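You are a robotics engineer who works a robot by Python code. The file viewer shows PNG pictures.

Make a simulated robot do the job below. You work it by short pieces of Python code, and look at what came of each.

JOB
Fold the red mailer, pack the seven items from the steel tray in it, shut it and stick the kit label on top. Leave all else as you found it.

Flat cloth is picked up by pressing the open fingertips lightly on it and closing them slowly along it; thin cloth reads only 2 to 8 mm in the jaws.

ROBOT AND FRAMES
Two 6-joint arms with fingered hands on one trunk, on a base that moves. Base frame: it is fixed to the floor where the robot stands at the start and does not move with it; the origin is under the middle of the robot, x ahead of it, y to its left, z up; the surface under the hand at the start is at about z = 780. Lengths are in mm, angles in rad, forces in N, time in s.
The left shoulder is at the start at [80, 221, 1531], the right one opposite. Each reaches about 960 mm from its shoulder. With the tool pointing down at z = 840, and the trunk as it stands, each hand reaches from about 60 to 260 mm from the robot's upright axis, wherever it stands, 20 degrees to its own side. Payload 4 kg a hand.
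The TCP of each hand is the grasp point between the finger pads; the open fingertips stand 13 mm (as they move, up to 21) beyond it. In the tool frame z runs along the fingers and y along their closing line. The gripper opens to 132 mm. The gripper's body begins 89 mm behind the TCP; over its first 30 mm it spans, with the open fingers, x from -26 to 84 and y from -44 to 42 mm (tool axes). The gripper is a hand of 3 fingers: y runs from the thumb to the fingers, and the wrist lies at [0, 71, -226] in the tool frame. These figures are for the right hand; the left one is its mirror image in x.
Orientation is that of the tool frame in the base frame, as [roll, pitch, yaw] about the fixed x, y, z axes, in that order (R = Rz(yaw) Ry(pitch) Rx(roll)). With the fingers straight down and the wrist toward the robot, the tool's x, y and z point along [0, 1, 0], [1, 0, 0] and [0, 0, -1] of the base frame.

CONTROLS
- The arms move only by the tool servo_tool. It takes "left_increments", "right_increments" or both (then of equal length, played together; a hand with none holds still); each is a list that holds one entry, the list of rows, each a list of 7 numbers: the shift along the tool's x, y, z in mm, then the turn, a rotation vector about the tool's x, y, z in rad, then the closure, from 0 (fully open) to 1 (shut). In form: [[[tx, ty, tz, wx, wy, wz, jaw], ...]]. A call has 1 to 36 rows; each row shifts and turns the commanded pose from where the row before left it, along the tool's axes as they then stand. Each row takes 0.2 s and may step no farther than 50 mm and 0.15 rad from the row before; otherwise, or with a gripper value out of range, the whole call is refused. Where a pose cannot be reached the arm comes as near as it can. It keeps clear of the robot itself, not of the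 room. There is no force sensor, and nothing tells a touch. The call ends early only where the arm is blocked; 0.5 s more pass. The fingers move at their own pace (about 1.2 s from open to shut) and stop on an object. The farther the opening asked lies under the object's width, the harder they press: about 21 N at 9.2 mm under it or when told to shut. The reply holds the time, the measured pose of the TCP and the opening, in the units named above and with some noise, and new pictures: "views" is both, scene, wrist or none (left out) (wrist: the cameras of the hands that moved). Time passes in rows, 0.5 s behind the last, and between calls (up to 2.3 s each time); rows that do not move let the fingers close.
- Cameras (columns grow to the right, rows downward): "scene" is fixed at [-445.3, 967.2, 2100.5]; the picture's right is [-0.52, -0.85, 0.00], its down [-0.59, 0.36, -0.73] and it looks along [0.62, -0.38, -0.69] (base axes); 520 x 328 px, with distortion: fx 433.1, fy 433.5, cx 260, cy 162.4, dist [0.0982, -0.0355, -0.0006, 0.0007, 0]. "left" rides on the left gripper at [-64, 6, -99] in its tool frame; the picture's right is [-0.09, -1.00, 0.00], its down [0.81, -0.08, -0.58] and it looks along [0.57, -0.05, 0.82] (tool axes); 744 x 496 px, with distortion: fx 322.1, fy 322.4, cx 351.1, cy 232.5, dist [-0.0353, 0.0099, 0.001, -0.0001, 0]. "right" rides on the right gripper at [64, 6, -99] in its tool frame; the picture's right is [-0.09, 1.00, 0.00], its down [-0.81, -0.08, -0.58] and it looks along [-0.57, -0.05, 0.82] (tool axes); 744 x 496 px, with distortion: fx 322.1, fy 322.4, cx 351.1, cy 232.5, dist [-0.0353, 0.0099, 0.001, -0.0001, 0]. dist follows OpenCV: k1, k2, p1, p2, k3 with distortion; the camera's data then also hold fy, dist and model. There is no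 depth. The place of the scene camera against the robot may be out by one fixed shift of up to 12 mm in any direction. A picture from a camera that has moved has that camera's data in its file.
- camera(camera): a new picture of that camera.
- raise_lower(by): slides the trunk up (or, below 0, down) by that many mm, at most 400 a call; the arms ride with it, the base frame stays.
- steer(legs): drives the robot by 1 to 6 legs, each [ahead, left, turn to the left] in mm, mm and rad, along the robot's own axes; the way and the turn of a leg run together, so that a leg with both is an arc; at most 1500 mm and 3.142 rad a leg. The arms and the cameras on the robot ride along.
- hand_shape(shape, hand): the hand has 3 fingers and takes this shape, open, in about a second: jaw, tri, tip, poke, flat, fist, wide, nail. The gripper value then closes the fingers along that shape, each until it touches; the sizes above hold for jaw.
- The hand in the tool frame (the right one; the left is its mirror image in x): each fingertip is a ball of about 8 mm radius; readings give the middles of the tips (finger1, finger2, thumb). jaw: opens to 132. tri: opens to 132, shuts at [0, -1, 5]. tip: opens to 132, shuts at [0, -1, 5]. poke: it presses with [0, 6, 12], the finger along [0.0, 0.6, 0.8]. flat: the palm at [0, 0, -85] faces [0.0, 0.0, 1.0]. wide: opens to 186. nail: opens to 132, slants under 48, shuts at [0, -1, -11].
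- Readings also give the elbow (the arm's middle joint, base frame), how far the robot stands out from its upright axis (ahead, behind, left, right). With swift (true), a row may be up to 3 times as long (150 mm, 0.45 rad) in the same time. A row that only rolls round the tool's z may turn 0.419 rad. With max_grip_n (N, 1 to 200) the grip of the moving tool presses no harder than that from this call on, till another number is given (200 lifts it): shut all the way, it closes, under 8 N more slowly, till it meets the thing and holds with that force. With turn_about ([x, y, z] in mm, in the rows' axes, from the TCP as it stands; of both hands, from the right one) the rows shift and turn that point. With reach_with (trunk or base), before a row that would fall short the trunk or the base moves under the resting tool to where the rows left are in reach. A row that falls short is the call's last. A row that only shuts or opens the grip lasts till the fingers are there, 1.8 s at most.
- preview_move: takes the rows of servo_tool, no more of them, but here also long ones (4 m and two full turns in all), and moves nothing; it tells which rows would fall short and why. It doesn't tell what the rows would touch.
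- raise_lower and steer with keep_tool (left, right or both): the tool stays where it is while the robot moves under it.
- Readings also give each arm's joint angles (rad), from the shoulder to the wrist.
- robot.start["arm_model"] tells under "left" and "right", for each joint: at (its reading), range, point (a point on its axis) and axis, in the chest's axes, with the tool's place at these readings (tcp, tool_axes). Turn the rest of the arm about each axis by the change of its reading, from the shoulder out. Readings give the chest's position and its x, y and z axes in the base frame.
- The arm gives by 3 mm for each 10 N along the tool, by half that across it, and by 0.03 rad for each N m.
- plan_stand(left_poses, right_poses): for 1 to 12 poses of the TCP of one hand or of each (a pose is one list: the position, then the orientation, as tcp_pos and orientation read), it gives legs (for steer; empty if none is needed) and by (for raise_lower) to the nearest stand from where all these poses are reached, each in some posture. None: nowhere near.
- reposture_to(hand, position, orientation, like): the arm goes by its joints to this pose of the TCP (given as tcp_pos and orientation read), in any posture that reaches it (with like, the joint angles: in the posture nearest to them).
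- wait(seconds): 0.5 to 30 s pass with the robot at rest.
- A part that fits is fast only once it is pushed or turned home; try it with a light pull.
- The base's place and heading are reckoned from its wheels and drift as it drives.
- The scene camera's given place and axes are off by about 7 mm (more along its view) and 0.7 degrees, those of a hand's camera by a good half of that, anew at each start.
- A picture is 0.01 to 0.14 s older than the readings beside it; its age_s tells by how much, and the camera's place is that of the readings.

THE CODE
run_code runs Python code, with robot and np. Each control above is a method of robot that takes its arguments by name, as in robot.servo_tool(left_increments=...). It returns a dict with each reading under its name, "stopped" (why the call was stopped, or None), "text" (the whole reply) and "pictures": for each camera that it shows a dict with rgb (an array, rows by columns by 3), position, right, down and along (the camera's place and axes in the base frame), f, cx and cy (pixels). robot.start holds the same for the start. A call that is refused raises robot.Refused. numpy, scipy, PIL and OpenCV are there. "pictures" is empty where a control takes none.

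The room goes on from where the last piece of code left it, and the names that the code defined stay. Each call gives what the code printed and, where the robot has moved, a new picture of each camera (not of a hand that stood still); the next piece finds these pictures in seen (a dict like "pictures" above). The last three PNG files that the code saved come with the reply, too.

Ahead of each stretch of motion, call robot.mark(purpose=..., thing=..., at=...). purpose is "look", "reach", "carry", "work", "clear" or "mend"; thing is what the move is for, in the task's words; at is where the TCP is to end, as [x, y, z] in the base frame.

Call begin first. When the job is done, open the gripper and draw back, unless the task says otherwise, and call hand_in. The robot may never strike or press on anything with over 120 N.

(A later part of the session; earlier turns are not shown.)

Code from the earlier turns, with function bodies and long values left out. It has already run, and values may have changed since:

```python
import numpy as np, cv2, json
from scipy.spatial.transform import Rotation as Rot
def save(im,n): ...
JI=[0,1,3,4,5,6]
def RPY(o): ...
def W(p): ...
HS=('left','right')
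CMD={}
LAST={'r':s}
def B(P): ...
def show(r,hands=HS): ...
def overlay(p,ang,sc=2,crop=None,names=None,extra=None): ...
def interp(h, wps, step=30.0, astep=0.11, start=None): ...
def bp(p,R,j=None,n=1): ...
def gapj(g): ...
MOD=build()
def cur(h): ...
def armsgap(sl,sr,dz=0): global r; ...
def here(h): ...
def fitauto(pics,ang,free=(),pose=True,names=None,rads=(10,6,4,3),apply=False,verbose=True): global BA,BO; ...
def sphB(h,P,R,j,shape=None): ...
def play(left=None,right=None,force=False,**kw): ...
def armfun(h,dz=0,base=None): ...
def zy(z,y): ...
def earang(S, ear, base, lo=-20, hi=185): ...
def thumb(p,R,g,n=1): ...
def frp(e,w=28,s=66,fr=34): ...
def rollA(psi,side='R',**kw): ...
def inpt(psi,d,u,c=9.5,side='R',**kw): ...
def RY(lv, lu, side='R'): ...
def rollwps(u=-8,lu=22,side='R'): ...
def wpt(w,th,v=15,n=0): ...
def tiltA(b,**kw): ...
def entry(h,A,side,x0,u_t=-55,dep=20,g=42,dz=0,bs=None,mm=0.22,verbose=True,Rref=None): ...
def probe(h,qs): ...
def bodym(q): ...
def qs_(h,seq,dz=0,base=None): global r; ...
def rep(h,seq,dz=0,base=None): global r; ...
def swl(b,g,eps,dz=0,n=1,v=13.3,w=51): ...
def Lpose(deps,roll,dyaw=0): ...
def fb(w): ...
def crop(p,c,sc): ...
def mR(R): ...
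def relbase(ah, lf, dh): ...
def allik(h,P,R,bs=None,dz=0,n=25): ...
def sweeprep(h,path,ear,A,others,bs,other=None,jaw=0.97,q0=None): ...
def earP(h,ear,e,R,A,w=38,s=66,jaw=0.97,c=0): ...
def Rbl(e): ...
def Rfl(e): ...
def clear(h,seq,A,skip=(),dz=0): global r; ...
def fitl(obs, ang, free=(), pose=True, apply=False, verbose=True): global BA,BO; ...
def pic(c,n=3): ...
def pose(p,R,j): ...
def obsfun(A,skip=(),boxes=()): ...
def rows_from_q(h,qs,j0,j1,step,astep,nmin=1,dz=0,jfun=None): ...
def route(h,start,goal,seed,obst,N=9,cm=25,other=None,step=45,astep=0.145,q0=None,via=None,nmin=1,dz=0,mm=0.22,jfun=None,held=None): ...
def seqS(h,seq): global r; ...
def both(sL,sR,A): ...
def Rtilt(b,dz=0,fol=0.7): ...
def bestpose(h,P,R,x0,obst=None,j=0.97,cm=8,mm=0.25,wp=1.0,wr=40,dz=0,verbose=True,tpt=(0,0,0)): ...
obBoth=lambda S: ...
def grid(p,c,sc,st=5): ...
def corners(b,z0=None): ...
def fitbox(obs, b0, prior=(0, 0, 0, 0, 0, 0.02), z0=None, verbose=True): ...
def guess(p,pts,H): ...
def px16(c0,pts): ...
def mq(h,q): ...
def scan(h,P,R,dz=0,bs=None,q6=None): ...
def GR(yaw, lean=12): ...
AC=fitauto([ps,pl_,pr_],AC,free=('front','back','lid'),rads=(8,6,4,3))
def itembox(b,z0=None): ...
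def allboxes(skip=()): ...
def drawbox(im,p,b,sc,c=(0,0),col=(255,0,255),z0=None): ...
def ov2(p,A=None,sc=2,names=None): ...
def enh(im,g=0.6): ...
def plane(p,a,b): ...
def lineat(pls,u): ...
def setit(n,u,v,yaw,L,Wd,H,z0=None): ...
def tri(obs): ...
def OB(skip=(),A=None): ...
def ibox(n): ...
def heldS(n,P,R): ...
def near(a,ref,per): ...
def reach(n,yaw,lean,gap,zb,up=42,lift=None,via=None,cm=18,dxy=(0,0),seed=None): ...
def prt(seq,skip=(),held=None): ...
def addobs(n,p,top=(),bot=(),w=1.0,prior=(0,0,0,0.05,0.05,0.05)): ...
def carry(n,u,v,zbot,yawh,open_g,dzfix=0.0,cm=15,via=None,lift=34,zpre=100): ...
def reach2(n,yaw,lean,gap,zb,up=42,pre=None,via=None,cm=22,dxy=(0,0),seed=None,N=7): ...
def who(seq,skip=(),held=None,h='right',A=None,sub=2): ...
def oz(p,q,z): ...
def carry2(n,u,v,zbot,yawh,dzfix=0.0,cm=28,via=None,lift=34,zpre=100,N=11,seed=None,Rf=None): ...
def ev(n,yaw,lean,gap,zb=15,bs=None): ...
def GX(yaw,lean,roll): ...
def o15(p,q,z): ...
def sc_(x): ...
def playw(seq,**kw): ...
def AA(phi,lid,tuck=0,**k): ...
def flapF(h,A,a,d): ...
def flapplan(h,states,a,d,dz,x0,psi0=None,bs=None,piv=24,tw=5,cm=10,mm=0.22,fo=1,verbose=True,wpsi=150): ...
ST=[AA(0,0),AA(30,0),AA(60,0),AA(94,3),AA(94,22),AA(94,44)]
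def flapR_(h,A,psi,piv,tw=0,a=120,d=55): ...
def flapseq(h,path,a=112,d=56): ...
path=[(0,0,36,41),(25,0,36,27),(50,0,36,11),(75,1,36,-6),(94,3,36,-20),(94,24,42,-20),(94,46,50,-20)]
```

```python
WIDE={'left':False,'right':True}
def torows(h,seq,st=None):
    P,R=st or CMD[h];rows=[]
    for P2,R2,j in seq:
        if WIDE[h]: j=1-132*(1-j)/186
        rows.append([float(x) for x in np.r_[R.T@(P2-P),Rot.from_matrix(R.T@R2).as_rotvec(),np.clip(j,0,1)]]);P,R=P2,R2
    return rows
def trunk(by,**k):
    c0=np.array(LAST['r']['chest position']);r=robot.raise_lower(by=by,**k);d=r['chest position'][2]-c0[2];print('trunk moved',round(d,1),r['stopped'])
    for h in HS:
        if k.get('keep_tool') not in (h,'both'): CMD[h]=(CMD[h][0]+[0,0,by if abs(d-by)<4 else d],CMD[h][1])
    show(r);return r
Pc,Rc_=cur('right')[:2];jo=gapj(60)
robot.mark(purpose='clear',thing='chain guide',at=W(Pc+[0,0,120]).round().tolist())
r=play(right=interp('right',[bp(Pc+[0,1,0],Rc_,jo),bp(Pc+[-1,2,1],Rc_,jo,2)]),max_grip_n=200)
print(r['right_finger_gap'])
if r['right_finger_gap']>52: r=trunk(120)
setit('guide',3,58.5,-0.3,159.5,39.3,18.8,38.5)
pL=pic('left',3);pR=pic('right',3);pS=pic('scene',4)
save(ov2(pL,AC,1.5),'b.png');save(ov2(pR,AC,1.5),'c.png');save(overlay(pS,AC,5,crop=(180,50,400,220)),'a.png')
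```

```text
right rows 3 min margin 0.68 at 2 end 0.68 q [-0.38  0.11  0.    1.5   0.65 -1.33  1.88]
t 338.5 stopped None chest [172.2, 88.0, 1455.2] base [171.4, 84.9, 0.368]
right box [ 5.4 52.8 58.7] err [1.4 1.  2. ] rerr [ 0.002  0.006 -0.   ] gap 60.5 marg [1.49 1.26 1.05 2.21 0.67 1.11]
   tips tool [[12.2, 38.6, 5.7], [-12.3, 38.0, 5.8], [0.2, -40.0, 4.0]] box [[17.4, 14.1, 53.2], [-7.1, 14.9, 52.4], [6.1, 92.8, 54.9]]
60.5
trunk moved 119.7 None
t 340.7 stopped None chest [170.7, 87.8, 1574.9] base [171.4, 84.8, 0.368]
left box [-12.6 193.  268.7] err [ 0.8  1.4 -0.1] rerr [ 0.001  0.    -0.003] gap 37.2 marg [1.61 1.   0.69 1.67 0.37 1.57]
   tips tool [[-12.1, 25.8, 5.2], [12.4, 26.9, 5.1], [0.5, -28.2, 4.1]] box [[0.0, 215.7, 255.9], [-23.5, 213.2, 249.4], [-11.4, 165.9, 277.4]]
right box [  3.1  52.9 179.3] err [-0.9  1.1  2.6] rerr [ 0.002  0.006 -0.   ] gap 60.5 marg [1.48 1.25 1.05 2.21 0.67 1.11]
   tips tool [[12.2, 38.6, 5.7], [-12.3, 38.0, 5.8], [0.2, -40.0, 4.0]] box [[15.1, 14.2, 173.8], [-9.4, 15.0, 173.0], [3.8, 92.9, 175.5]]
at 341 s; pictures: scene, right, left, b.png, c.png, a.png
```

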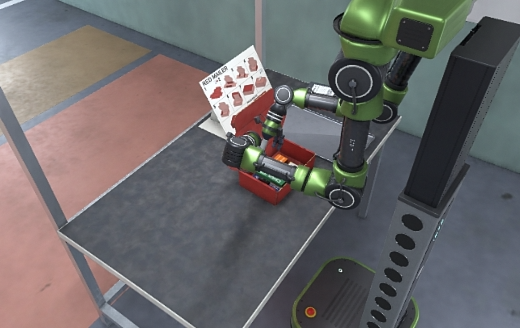

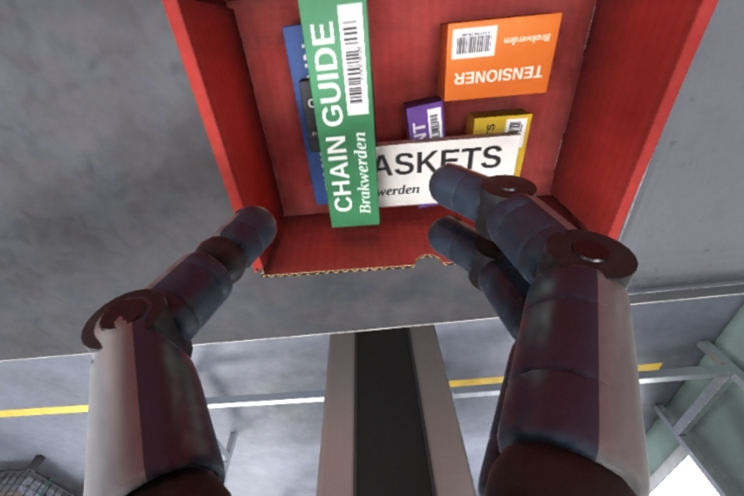

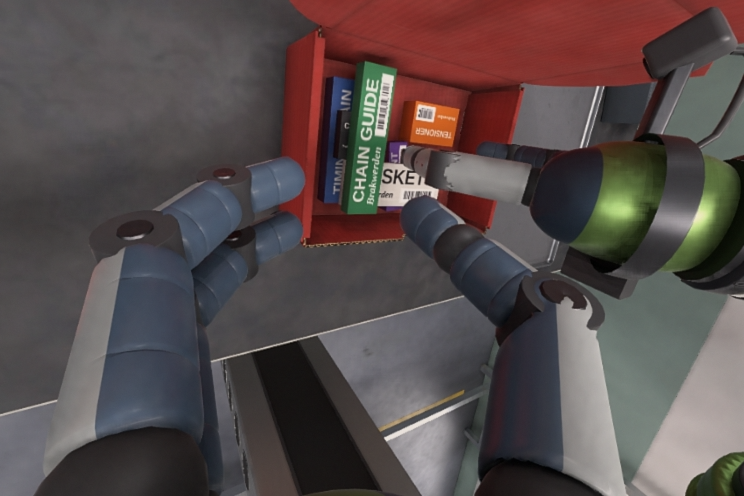

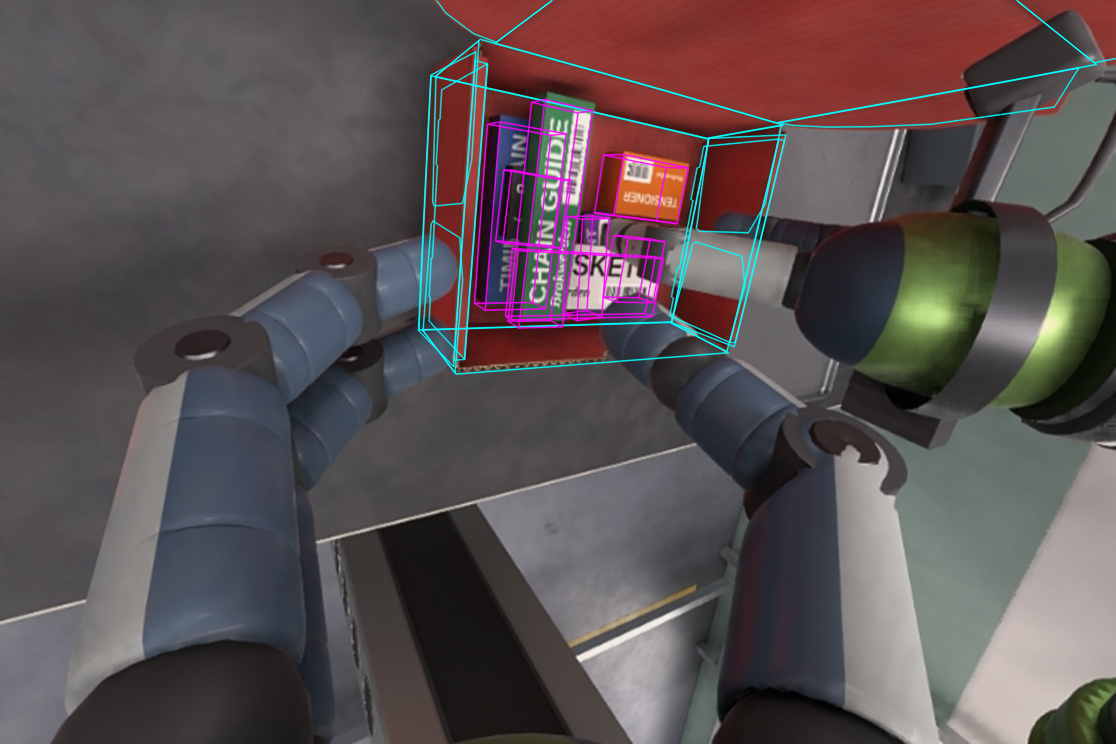

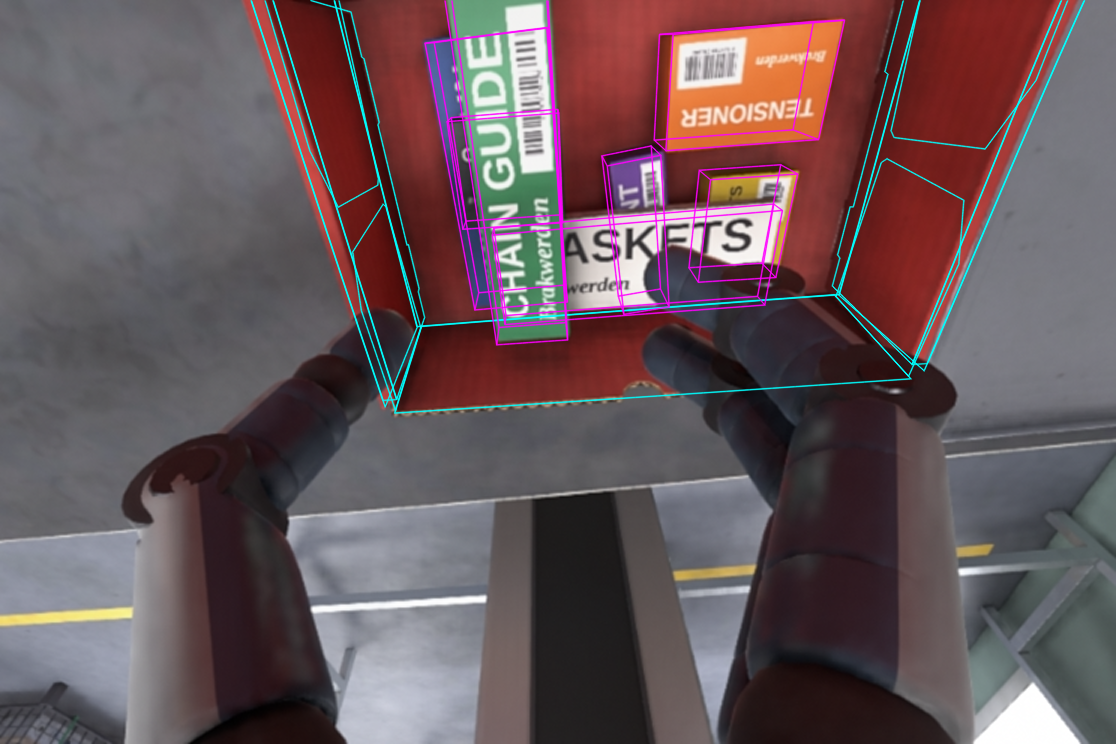

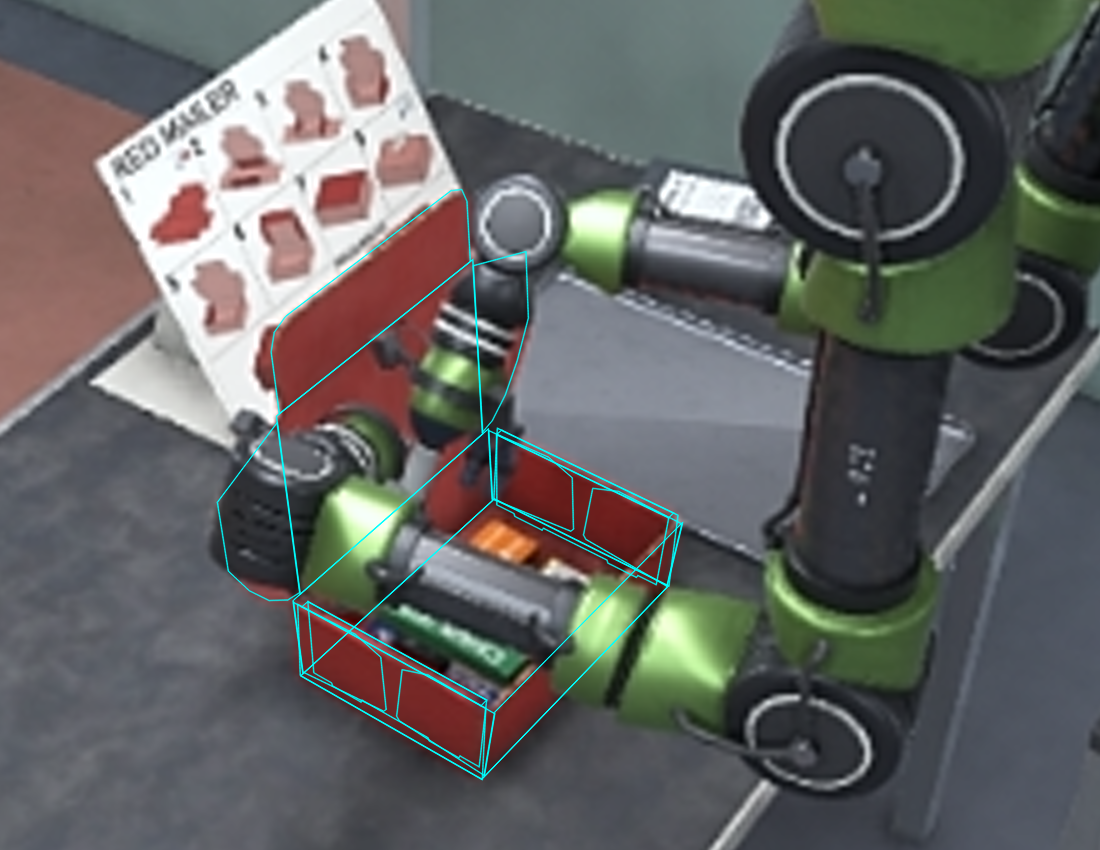

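```python
A2=fitauto([pS,pL,pR],AC,free=('front','back','lid'),apply=False)
A0=AA(0,0);jo=gapj(44);pre={};sq={}
for h in ('right','left'):
    P,R=flapR_(h,A0,36,41,0,112,56);sg=1 if h=='left' else -1
    pre[h]=pose(P+[-2,sg*52,8],R,jo)
sq['left']=route('left',here('left')[0],pre['left'],[0.15,0.1,0,1.4,0.9,-1.6,0],OB(),N=7,cm=25,mm=0.2)
sL=seqS('left',sq['left'])
sq['right']=route('right',here('right')[0],pre['right'],[0.4,0.2,0,1.3,0.9,-1.7,0],OB(),N=11,cm=28,mm=0.18,via=[(10,-80,190),(55,-215,205)],other=sL)
who(sq['left'],h='left');who(sq['right']);print(armsgap(sq['left'],sq['right']).round())
```

```text
fit BO [628.  212.1 780. ] BA 0.3696 {'front': 86.6, 'back': 84.1, 'lid': 0.9} n [129, 60, 27] med 0.4
left 10 rows; margin 0.22 (row 7, joint 4) body 0.42 (row 0) low 180
(-1,196,261|91 flapL-f100) (11,201,254|76 flapL-f100) (23,206,247|62 flapL-f100) (35,210,240|49 flapL-f100) (47,215,233|37 flapL-f100) (60,220,226|29 flapL-f100) (72,225,220|25 flapL-f100) (83,230,214|24 flapL-f100) (95,234,209|22 flapL-th00) (107,238,204|14 flapL-th00)
right 11 rows; margin 0.15 (row 10, joint 4) body 0.47 (row 5) low 141
(11,11,174|31 tuck-cam) (18,-30,171|32 tuck-cam) (23,-70,170|34 tuck-cam) (28,-110,169|40 tuck-cam) (33,-146,170|35 flapR-f100) (38,-179,172|29 flapR-f100) (47,-206,176|25 flapR-f100) (61,-222,181|25 flapR-f100) (77,-230,187|27 flapR-f100) (92,-235,194|23 flapR-th00) (107,-238,204|14 flapR-th00)
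[100. 145. 194. 242. 288. 326. 351. 368. 386. 406. 413.]
at 341 s; pictures: none, as the robot has not moved
```

```python
robot.mark(purpose='reach',thing='lid flaps of the red mailer',at=pre['right'][0].round().tolist())
r=play(left=sq['left'],right=sq['right'])
pL=pic('left',3);pR=pic('right',3);pS=pic('scene',4)
save(overlay(pL,AC,1.8),'b.png');save(overlay(pR,AC,1.8),'c.png');save(overlay(pS,AC,5,crop=(180,50,400,220)),'a.png')
```

```text
left rows 10 min margin 0.22 at 7 end 0.24 q [ 0.34  0.22  0.    1.17  0.87 -1.77 -0.27]
right rows 11 min margin 0.15 at 10 end 0.15 q [ 0.51  0.34  0.    1.    0.8  -1.86 -0.43]
t 344.1 stopped None chest [172.7, 87.0, 1575.2] base [171.4, 84.8, 0.368]
left box [106.1 238.1 203.2] err [-0.6 -0.2 -0.7] rerr [0.001 0.002 0.001] gap 42.6 marg [1.53 1.35 1.17 1.99 0.23 2.73]
   tips tool [[-12.1, 30.1, 4.2], [12.3, 28.8, 5.1], [-1.1, -31.2, 3.2]] box [[133.3, 244.4, 220.2], [130.9, 257.5, 199.7], [83.5, 218.9, 192.7]]
right box [ 108.3 -237.5  205. ] err [1.6 0.8 1.1] rerr [-0.001  0.007 -0.002] gap 43.4 marg [1.35 1.47 1.01 2.06 0.13 2.59]
   tips tool [[12.1, 30.1, 4.9], [-11.8, 29.8, 4.0], [0.3, -31.4, 4.1]] box [[136.1, -243.4, 221.5], [133.3, -257.8, 202.6], [86.0, -218.1, 193.6]]
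at 344 s; pictures: scene, right, left, b.png, c.png, a.png
```

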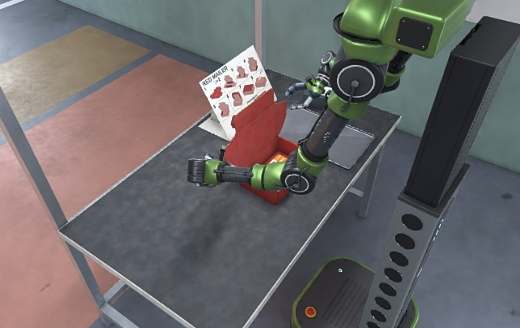

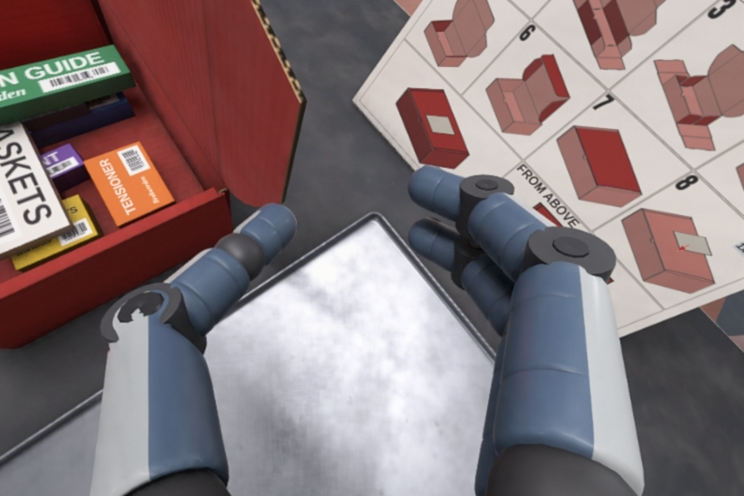

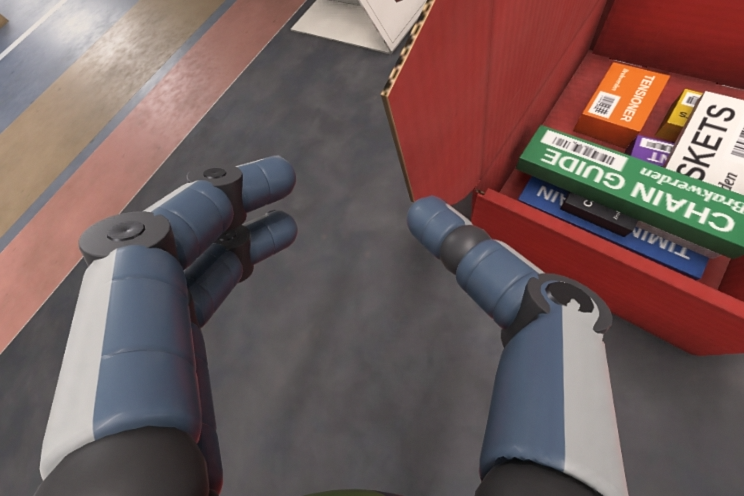

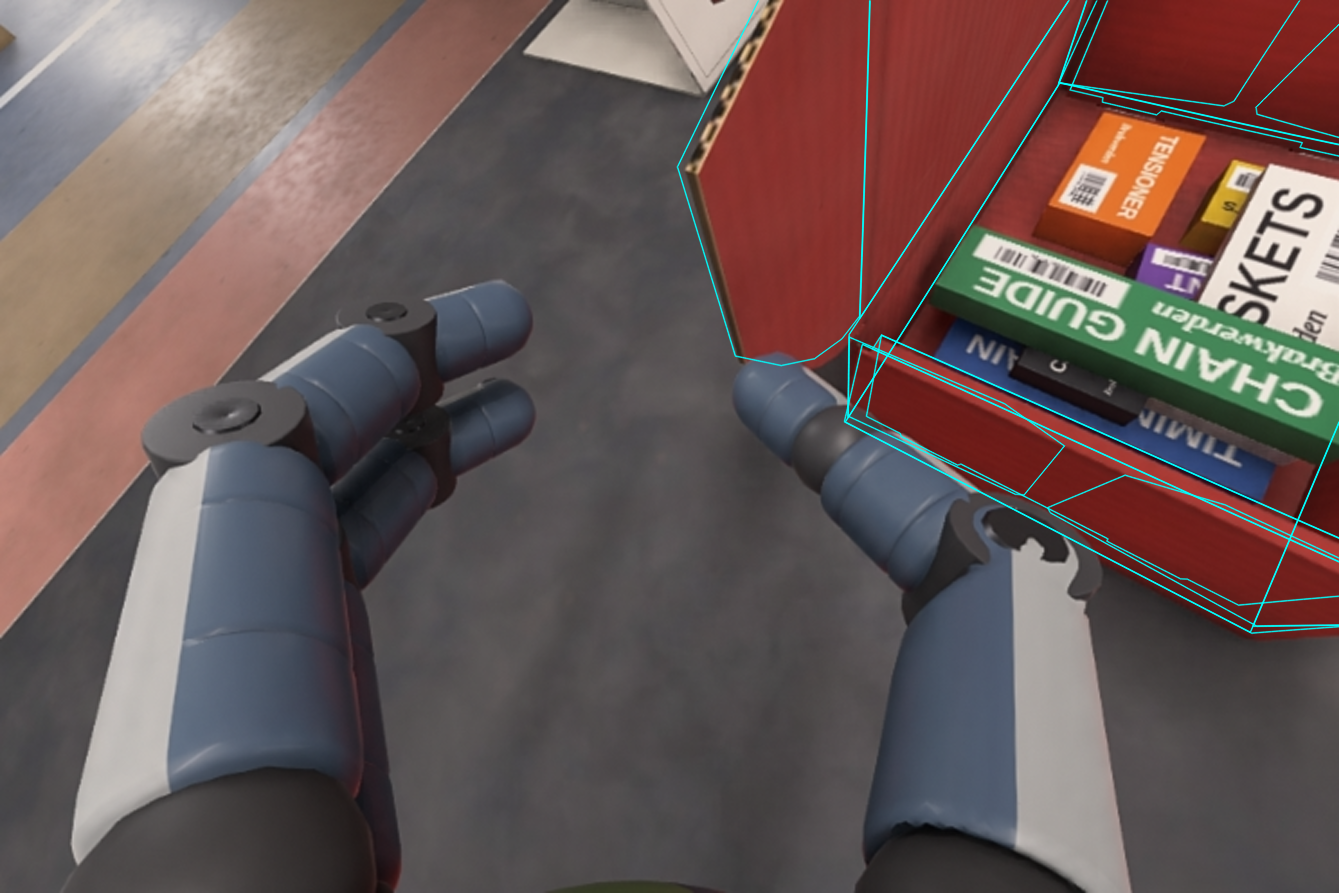

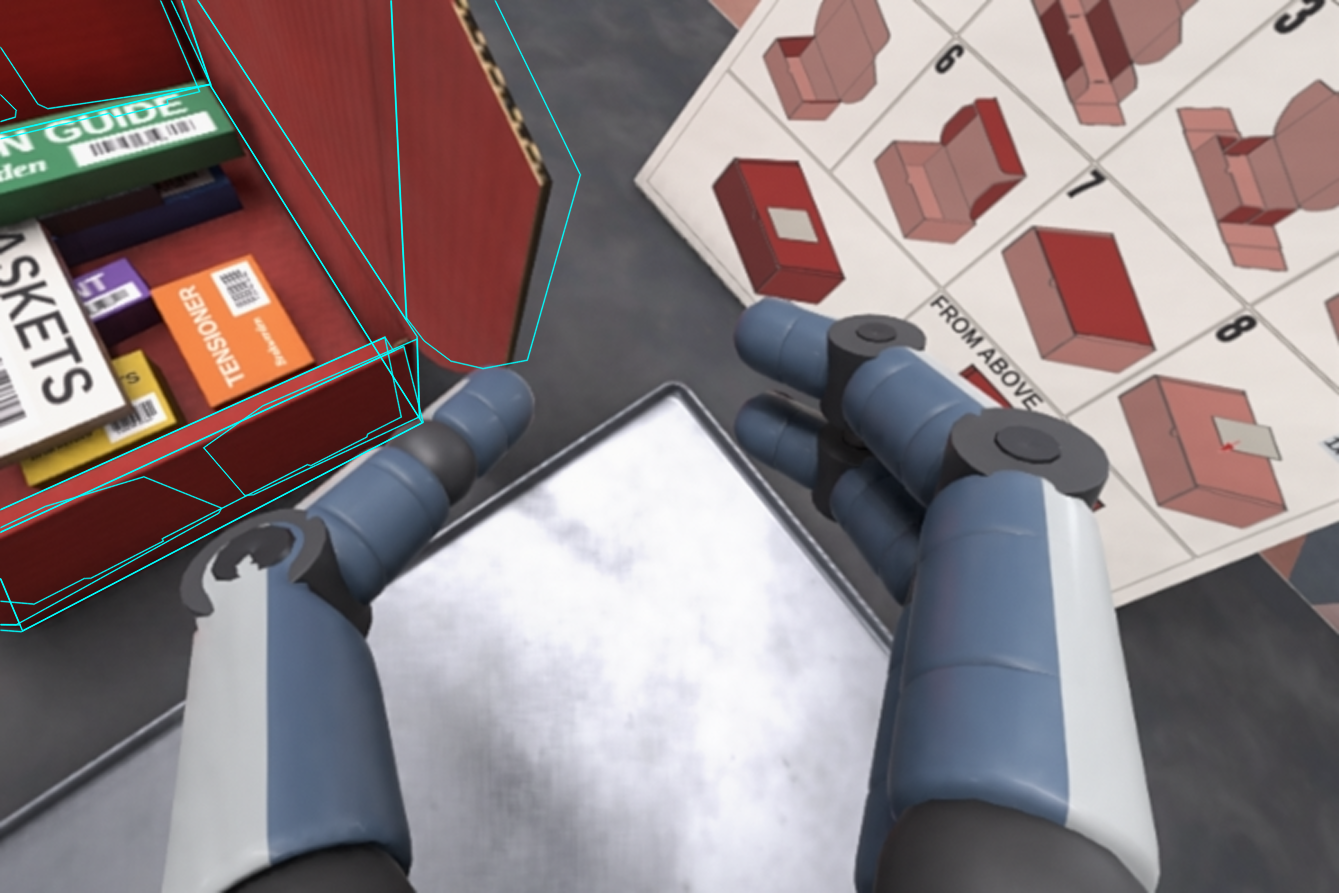

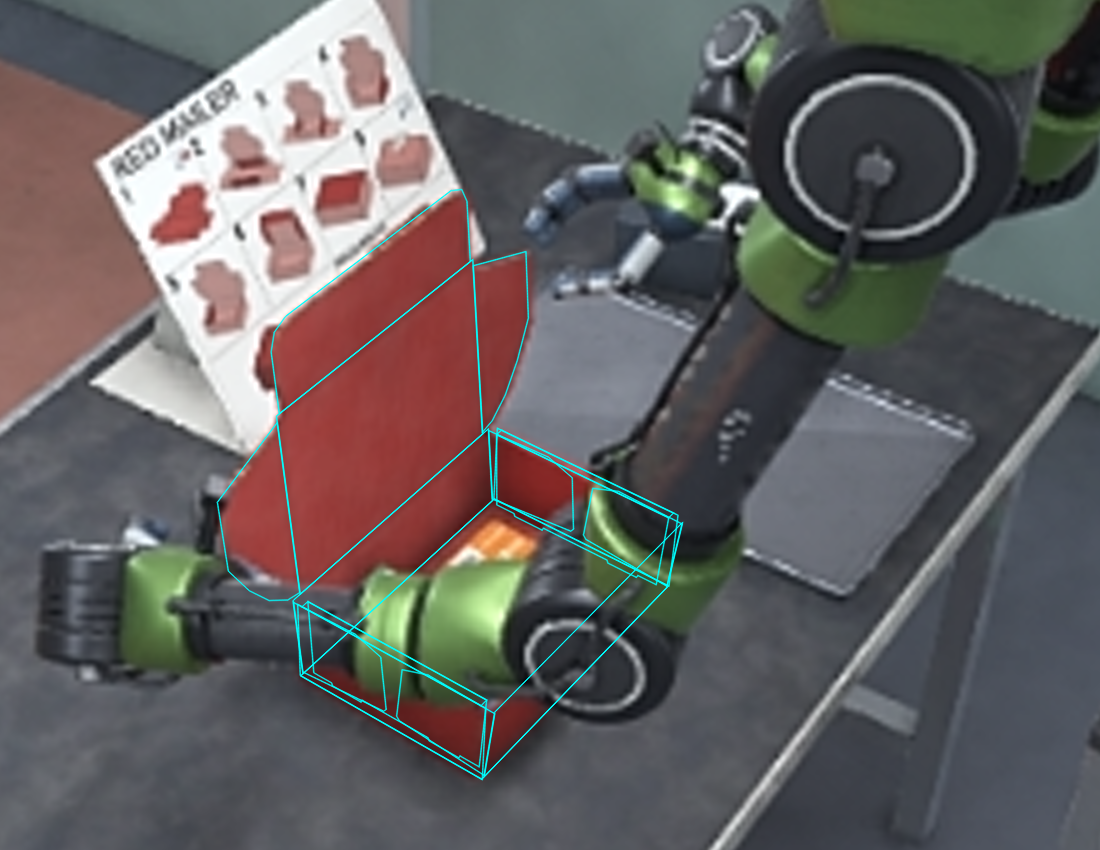

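```python
pCard2=pR
A0=AA(2.5,0.6);sq={}
ER={'left':np.array([-0.6,-0.2,-0.7]),'right':np.array([1.2,0.5,1.5])}
for h in HS:
    P,R=flapR_(h,A0,36,38.5,0,112,56);P=P-ER[h];Pc=cur(h)[0]
    sq[h]=interp(h,[bp((P+Pc)/2+[-1,0,0],R,gapj(40)),bp(P,R,gapj(30)),bp(P,R,1.0)])
    who(sq[h][:2],h=h,A=A0)
r=play(left=sq['left'],right=sq['right'])
pL=pic('left',2);pR=pic('right',2)
save(overlay(pL,A0,1.6),'b.png');save(overlay(pR,A0,1.6),'c.png')
```

```text
left 2 rows; margin 0.28 (row 0, joint 4) body 0.70 (row 0) low 176
(105,212,200|7 flapL-th00) (106,186,197|1 flapL-f111)
right 2 rows; margin 0.17 (row 0, joint 4) body 0.68 (row 1) low 174
(104,-213,199|7 flapR-th00) (104,-187,195|0 flapR-f111)
left rows 3 min margin 0.28 at 0 end 0.32 q [ 0.22  0.17  0.    1.21  0.9  -1.68 -0.19]
right rows 3 min margin 0.17 at 0 end 0.21 q [ 0.42  0.26  0.    1.1   0.84 -1.8  -0.33]
t 347.0 stopped None chest [172.4, 87.1, 1575.1] base [171.3, 84.8, 0.368]
left box [105.1 183.6 195.7] err [-0.7 -2.8 -1.3] rerr [ 0.002  0.007 -0.003] gap 3.6 marg [1.65 1.31 1.2  1.96 0.32 2.82]
   tips tool [[-12.4, 8.8, 4.0], [11.6, 7.5, 4.5], [-0.3, -9.3, 3.2]] box [[115.7, 178.6, 206.2], [112.6, 191.8, 186.3], [99.7, 176.5, 191.5]]
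right box [ 104.5 -185.9  195.2] err [0.5 0.9 0.4] rerr [0.001 0.011 0.009] gap 4.7 marg [1.45 1.4  1.08 2.02 0.19 2.68]
   tips tool [[12.8, 9.0, 4.5], [-12.5, 9.1, 3.6], [0.8, -7.5, 2.9]] box [[115.6, -180.4, 205.8], [112.6, -195.8, 185.9], [100.3, -179.6, 192.2]]
at 347 s; pictures: scene, right, left, b.png, c.png
```

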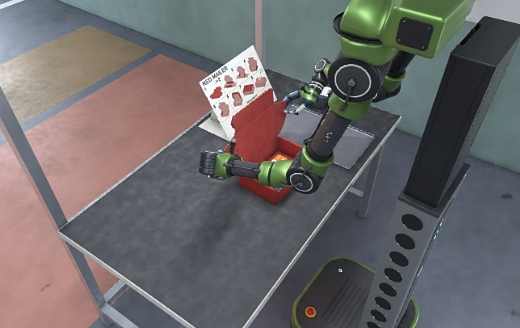

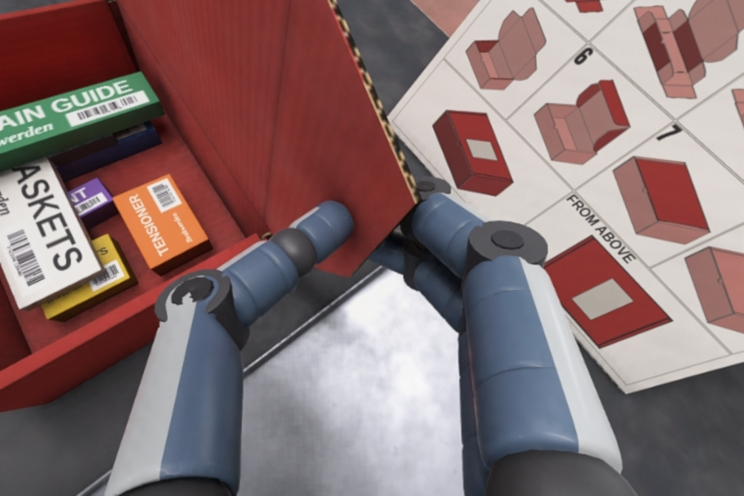

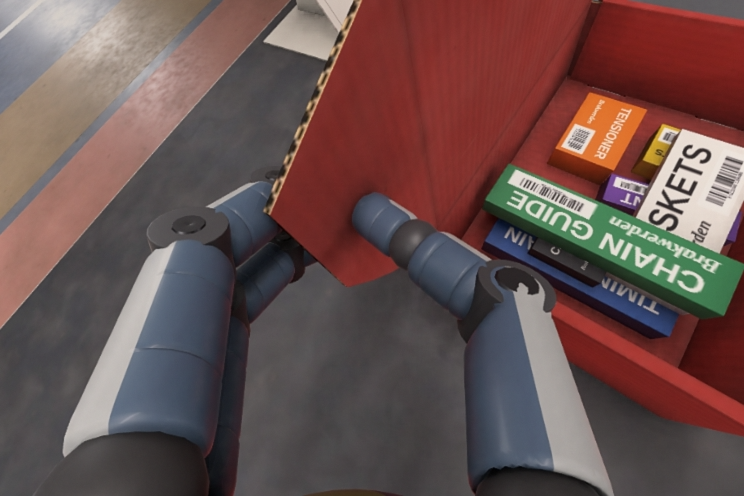

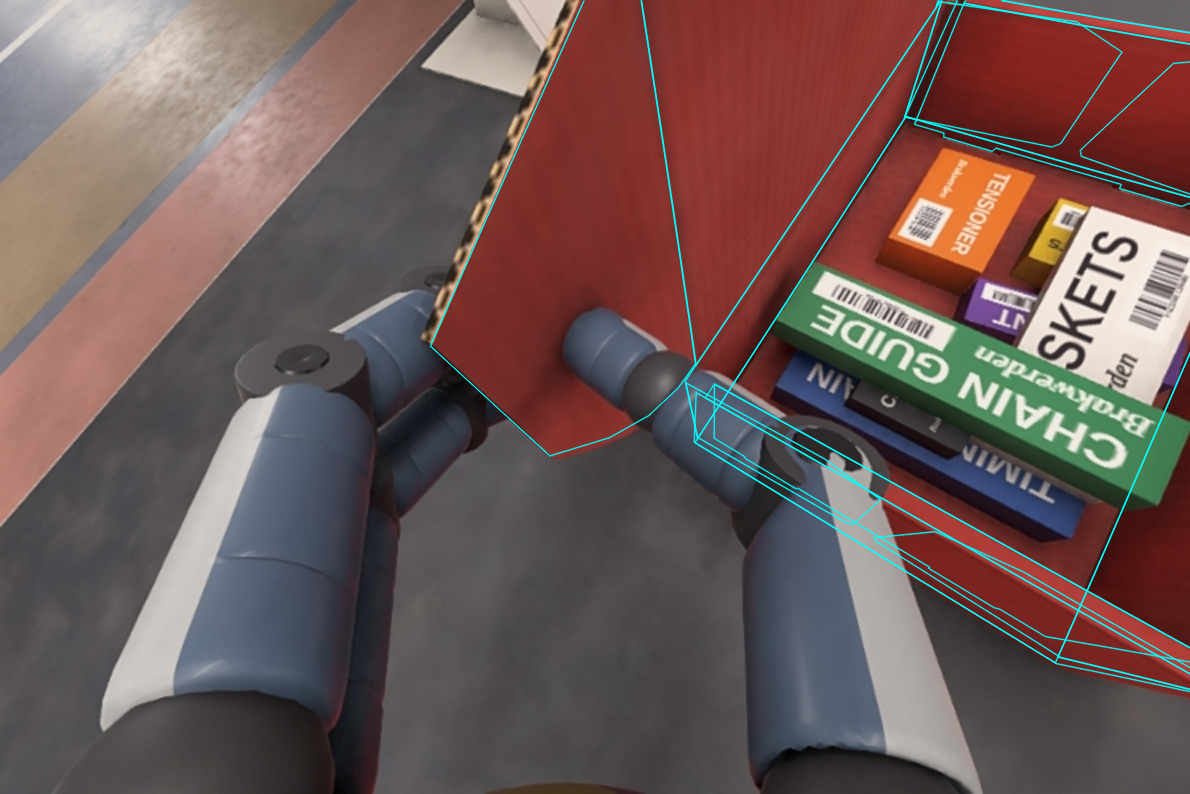

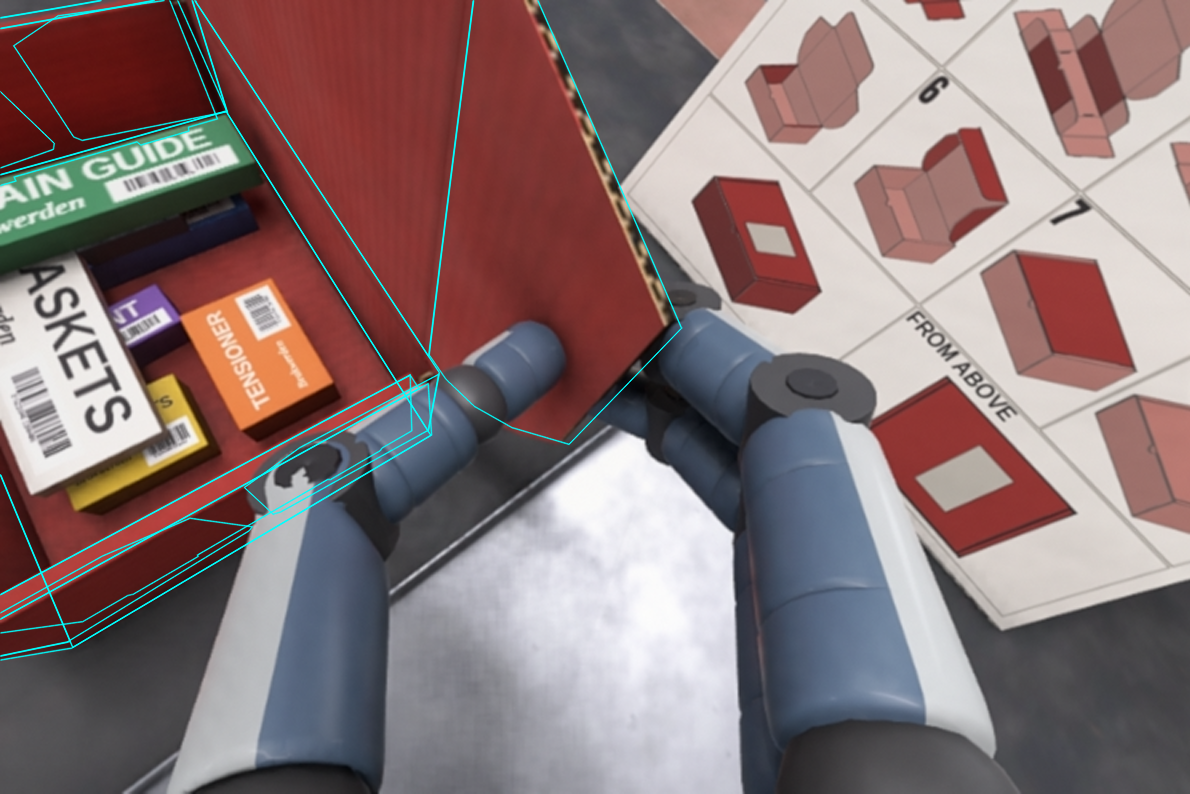

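```python
def pinchpt(h):
    r=LAST['r'];P=np.array(r[h+'_tcp_pos']);R=RPY(r[h+'_orientation']);t=np.array(r[h+'_fingertips']);return B(P+R@(((t[0]+t[1])/2+t[2])/2))
AD={}
for h in HS:
    p0,ea,ed,n=flapF(h,A0,0,0);p=pinchpt(h);AD[h]=((p-p0)@ea,(p-p0)@ed);print(h,p.round(1),np.round(AD[h],1),((p-p0)@n).round(1))
ER={'left':np.array([-0.6,-1.2,-0.9]),'right':np.array([0.8,0.7,1.0])}
def flaprows(h,path,j=1.0):
    out=[]
    for phi,lid,psi,piv in path:
        P,R=flapR_(h,AA(phi,lid),psi,piv,0,*AD[h]);out.append(pose(P+R[:,2]*0.9-ER[h],R,j))
    return out
ph=np.linspace(2.5,94,12)[1:]
path=[(p,np.interp(p,[2.5,60,94],[0.6,0.6,3]),36,np.interp(p,[2.5,25,50,75,94],[38.5,27,11,-7,-22])) for p in ph]
sq={h:flaprows(h,path) for h in HS}
for h in HS: rep(h,sq[h])
print(armsgap(sq['left'],sq['right']).round())
robot.mark(purpose='work',thing='lid flaps of the red mailer',at=sq['right'][-1][0].round().tolist())
r=play(left=sq['left'],right=sq['right'])
A1=AA(94,3)
pL=pic('left',2);pR=pic('right',2);pS=pic('scene',3)
save(overlay(pL,A1,1.6),'b.png');save(overlay(pR,A1,1.6),'c.png');save(overlay(pS,A1,5,crop=(180,50,400,220)),'a.png')
```

```text
left [106.9 180.9 193.9] [111.9  53.5] -1.1
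right [ 107.2 -183.9  194. ] [112.   56.4] -0.7
left 11 rows; margin 0.36 (row 0, joint 4) body 0.71 (row 2) low 177
right 11 rows; margin 0.22 (row 0, joint 4) body 0.33 (row 10) low 175
[336. 327. 313. 297. 281. 264. 247. 229. 212. 195. 179.]
left rows 11 min margin 0.36 at 0 end 0.93 q [ 0.   -0.19  0.    1.55  1.34 -1.08  0.54]
right rows 11 min margin 0.22 at 0 end 0.66 q [ 0.3  -0.17  0.    1.53  1.31 -1.35  0.46]
t 349.8 stopped None chest [170.2, 86.3, 1573.9] base [171.3, 84.9, 0.368]
left box [ 50.4 127.8 200.2] err [0.2 1.7 1. ] rerr [0.008 0.005 0.012] gap 3.0 marg [1.86 0.95 0.99 1.54 0.95 2.45]
   tips tool [[-12.6, 6.5, 3.1], [11.8, 6.1, 4.3], [-0.1, -9.3, 3.6]] box [[62.0, 133.6, 206.8], [47.6, 131.8, 187.1], [51.2, 117.9, 200.2]]
right box [  46.  -124.7  199.8] err [0.1 0.7 2.2] rerr [-0.007  0.005 -0.003] gap 4.7 marg [1.57 0.97 1.01 1.57 0.66 2.52]
   tips tool [[11.8, 6.3, 3.6], [-12.1, 8.2, 2.0], [0.8, -7.5, 2.9]] box [[57.5, -130.0, 205.4], [41.8, -131.4, 187.3], [47.0, -116.7, 200.4]]
at 350 s; pictures: scene, right, left, b.png, c.png, a.png
```

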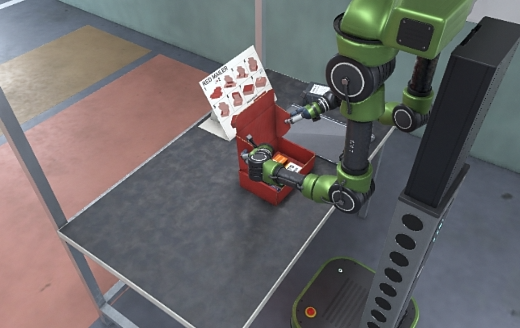

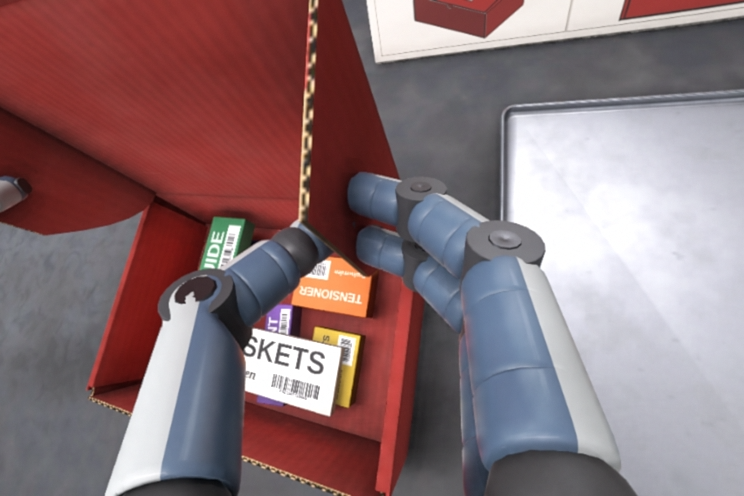

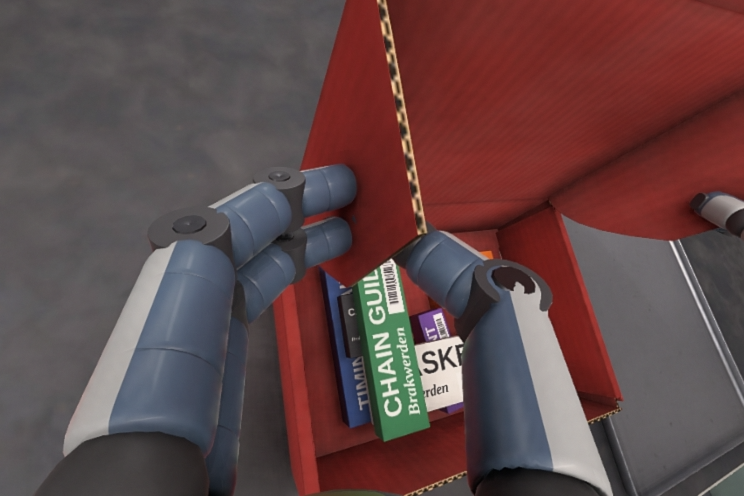

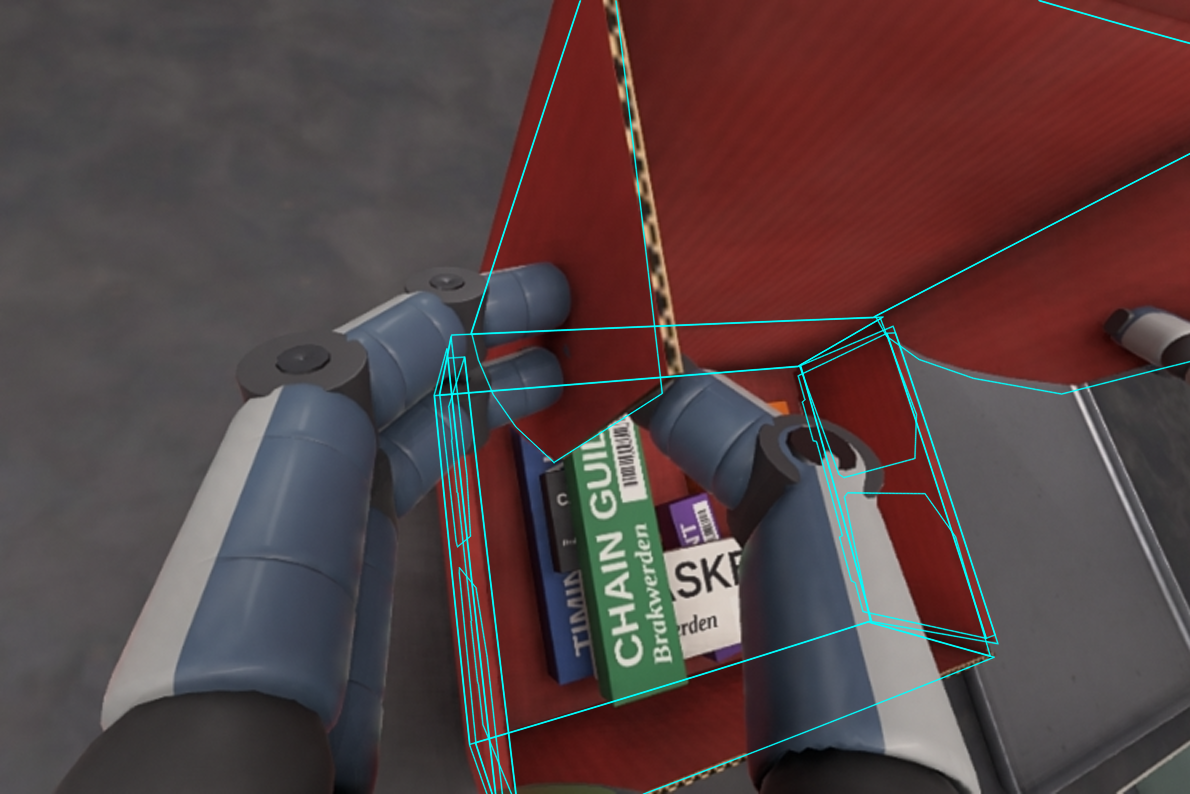

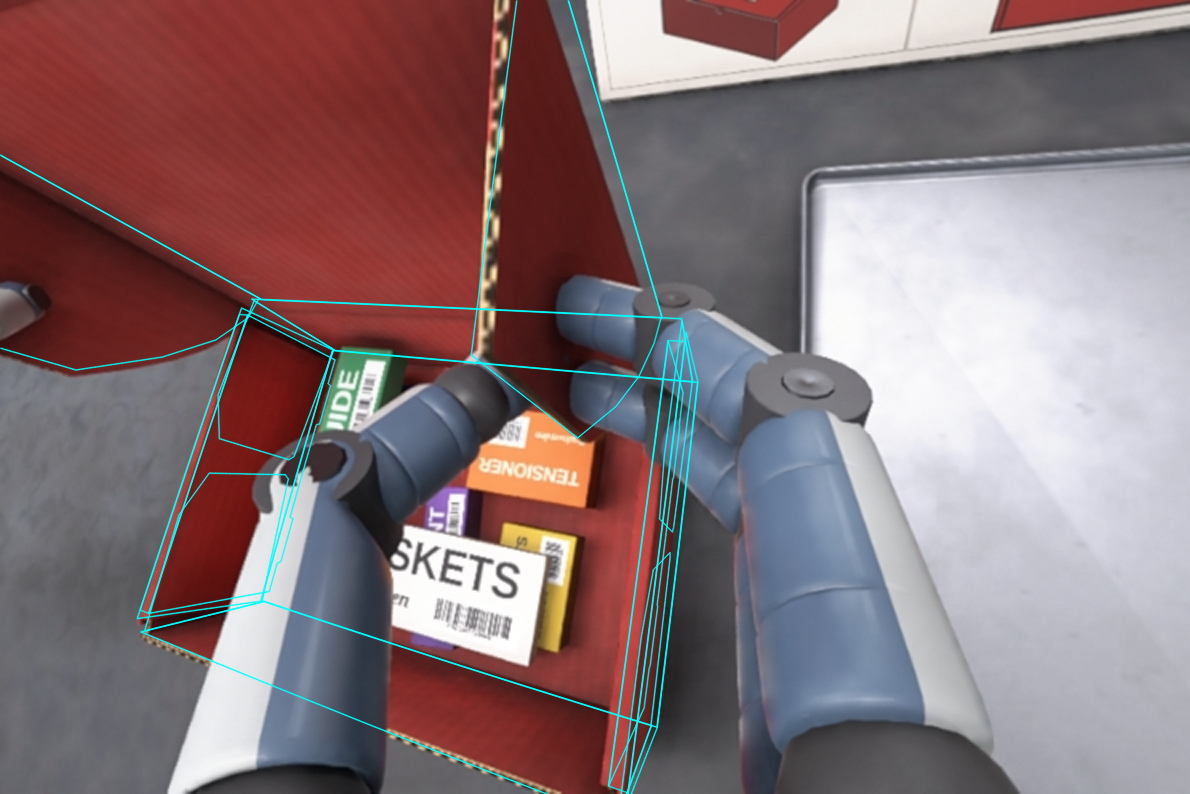

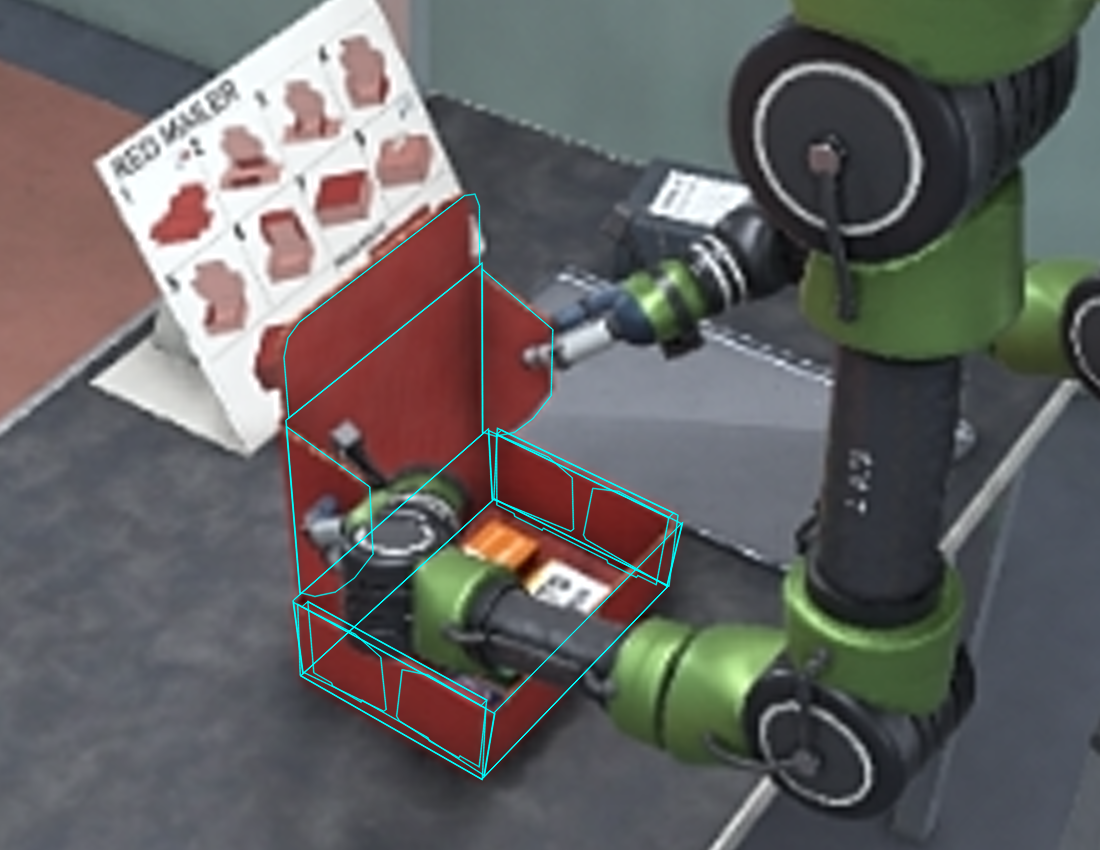

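```python
for n in ['outR','stripR','inR','outL','stripL','inL']: print(n,MOD[n])
A2=fitauto([pL,pR],A1,free=('flapL','flapR','lid','back','front'),apply=False)
save(grid(pL,(200,0,640,496),2.4,20),'b.png');save(grid(pR,(60,0,500,496),2.4,20),'c.png')
```

```text
outR ('base', (0, -139.5), (-1, 0, 0), [(-93.5, -139.5), (93.5, -139.5), (93.5, -223.0), (-93.5, -223.0)])
stripR ('outR', (0, -223.0), (-1, 0, 0), [(-89, -223.0), (89, -223.0), (89, -230.5), (-89, -230.5)])
inR ('stripR', (0, -230.5), (-1, 0, 0), [(-89, -230.5), (89, -230.5), (85, -311.5), (66, -311.5), (65, -314.5), (35, -314.5), (34, -311.5), (-34, -311.5), (-35, -314.5), (-65, -314.5), (-66, -311.5), (-85, -311.5)])
outL ('base', (0, 139.5), (1, 0, 0), [(-93.5, 139.5), (93.5, 139.5), (93.5, 223.0), (-93.5, 223.0)])
stripL ('outL', (0, 223.0), (1, 0, 0), [(-89, 223.0), (89, 223.0), (89, 230.5), (-89, 230.5)])
inL ('stripL', (0, 230.5), (1, 0, 0), [(-89, 230.5), (89, 230.5), (85, 311.5), (66, 311.5), (65, 314.5), (35, 314.5), (34, 311.5), (-34, 311.5), (-35, 314.5), (-65, 314.5), (-66, 311.5), (-85, 311.5)])
fit BO [626.5 211.  780. ] BA 0.3787 {'flapL': 89.8, 'flapR': 97.8, 'lid': 4.4, 'back': 82.2, 'front': 87.6} n [61, 77] med 0.4
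at 350 s; pictures: b.png, c.png
```

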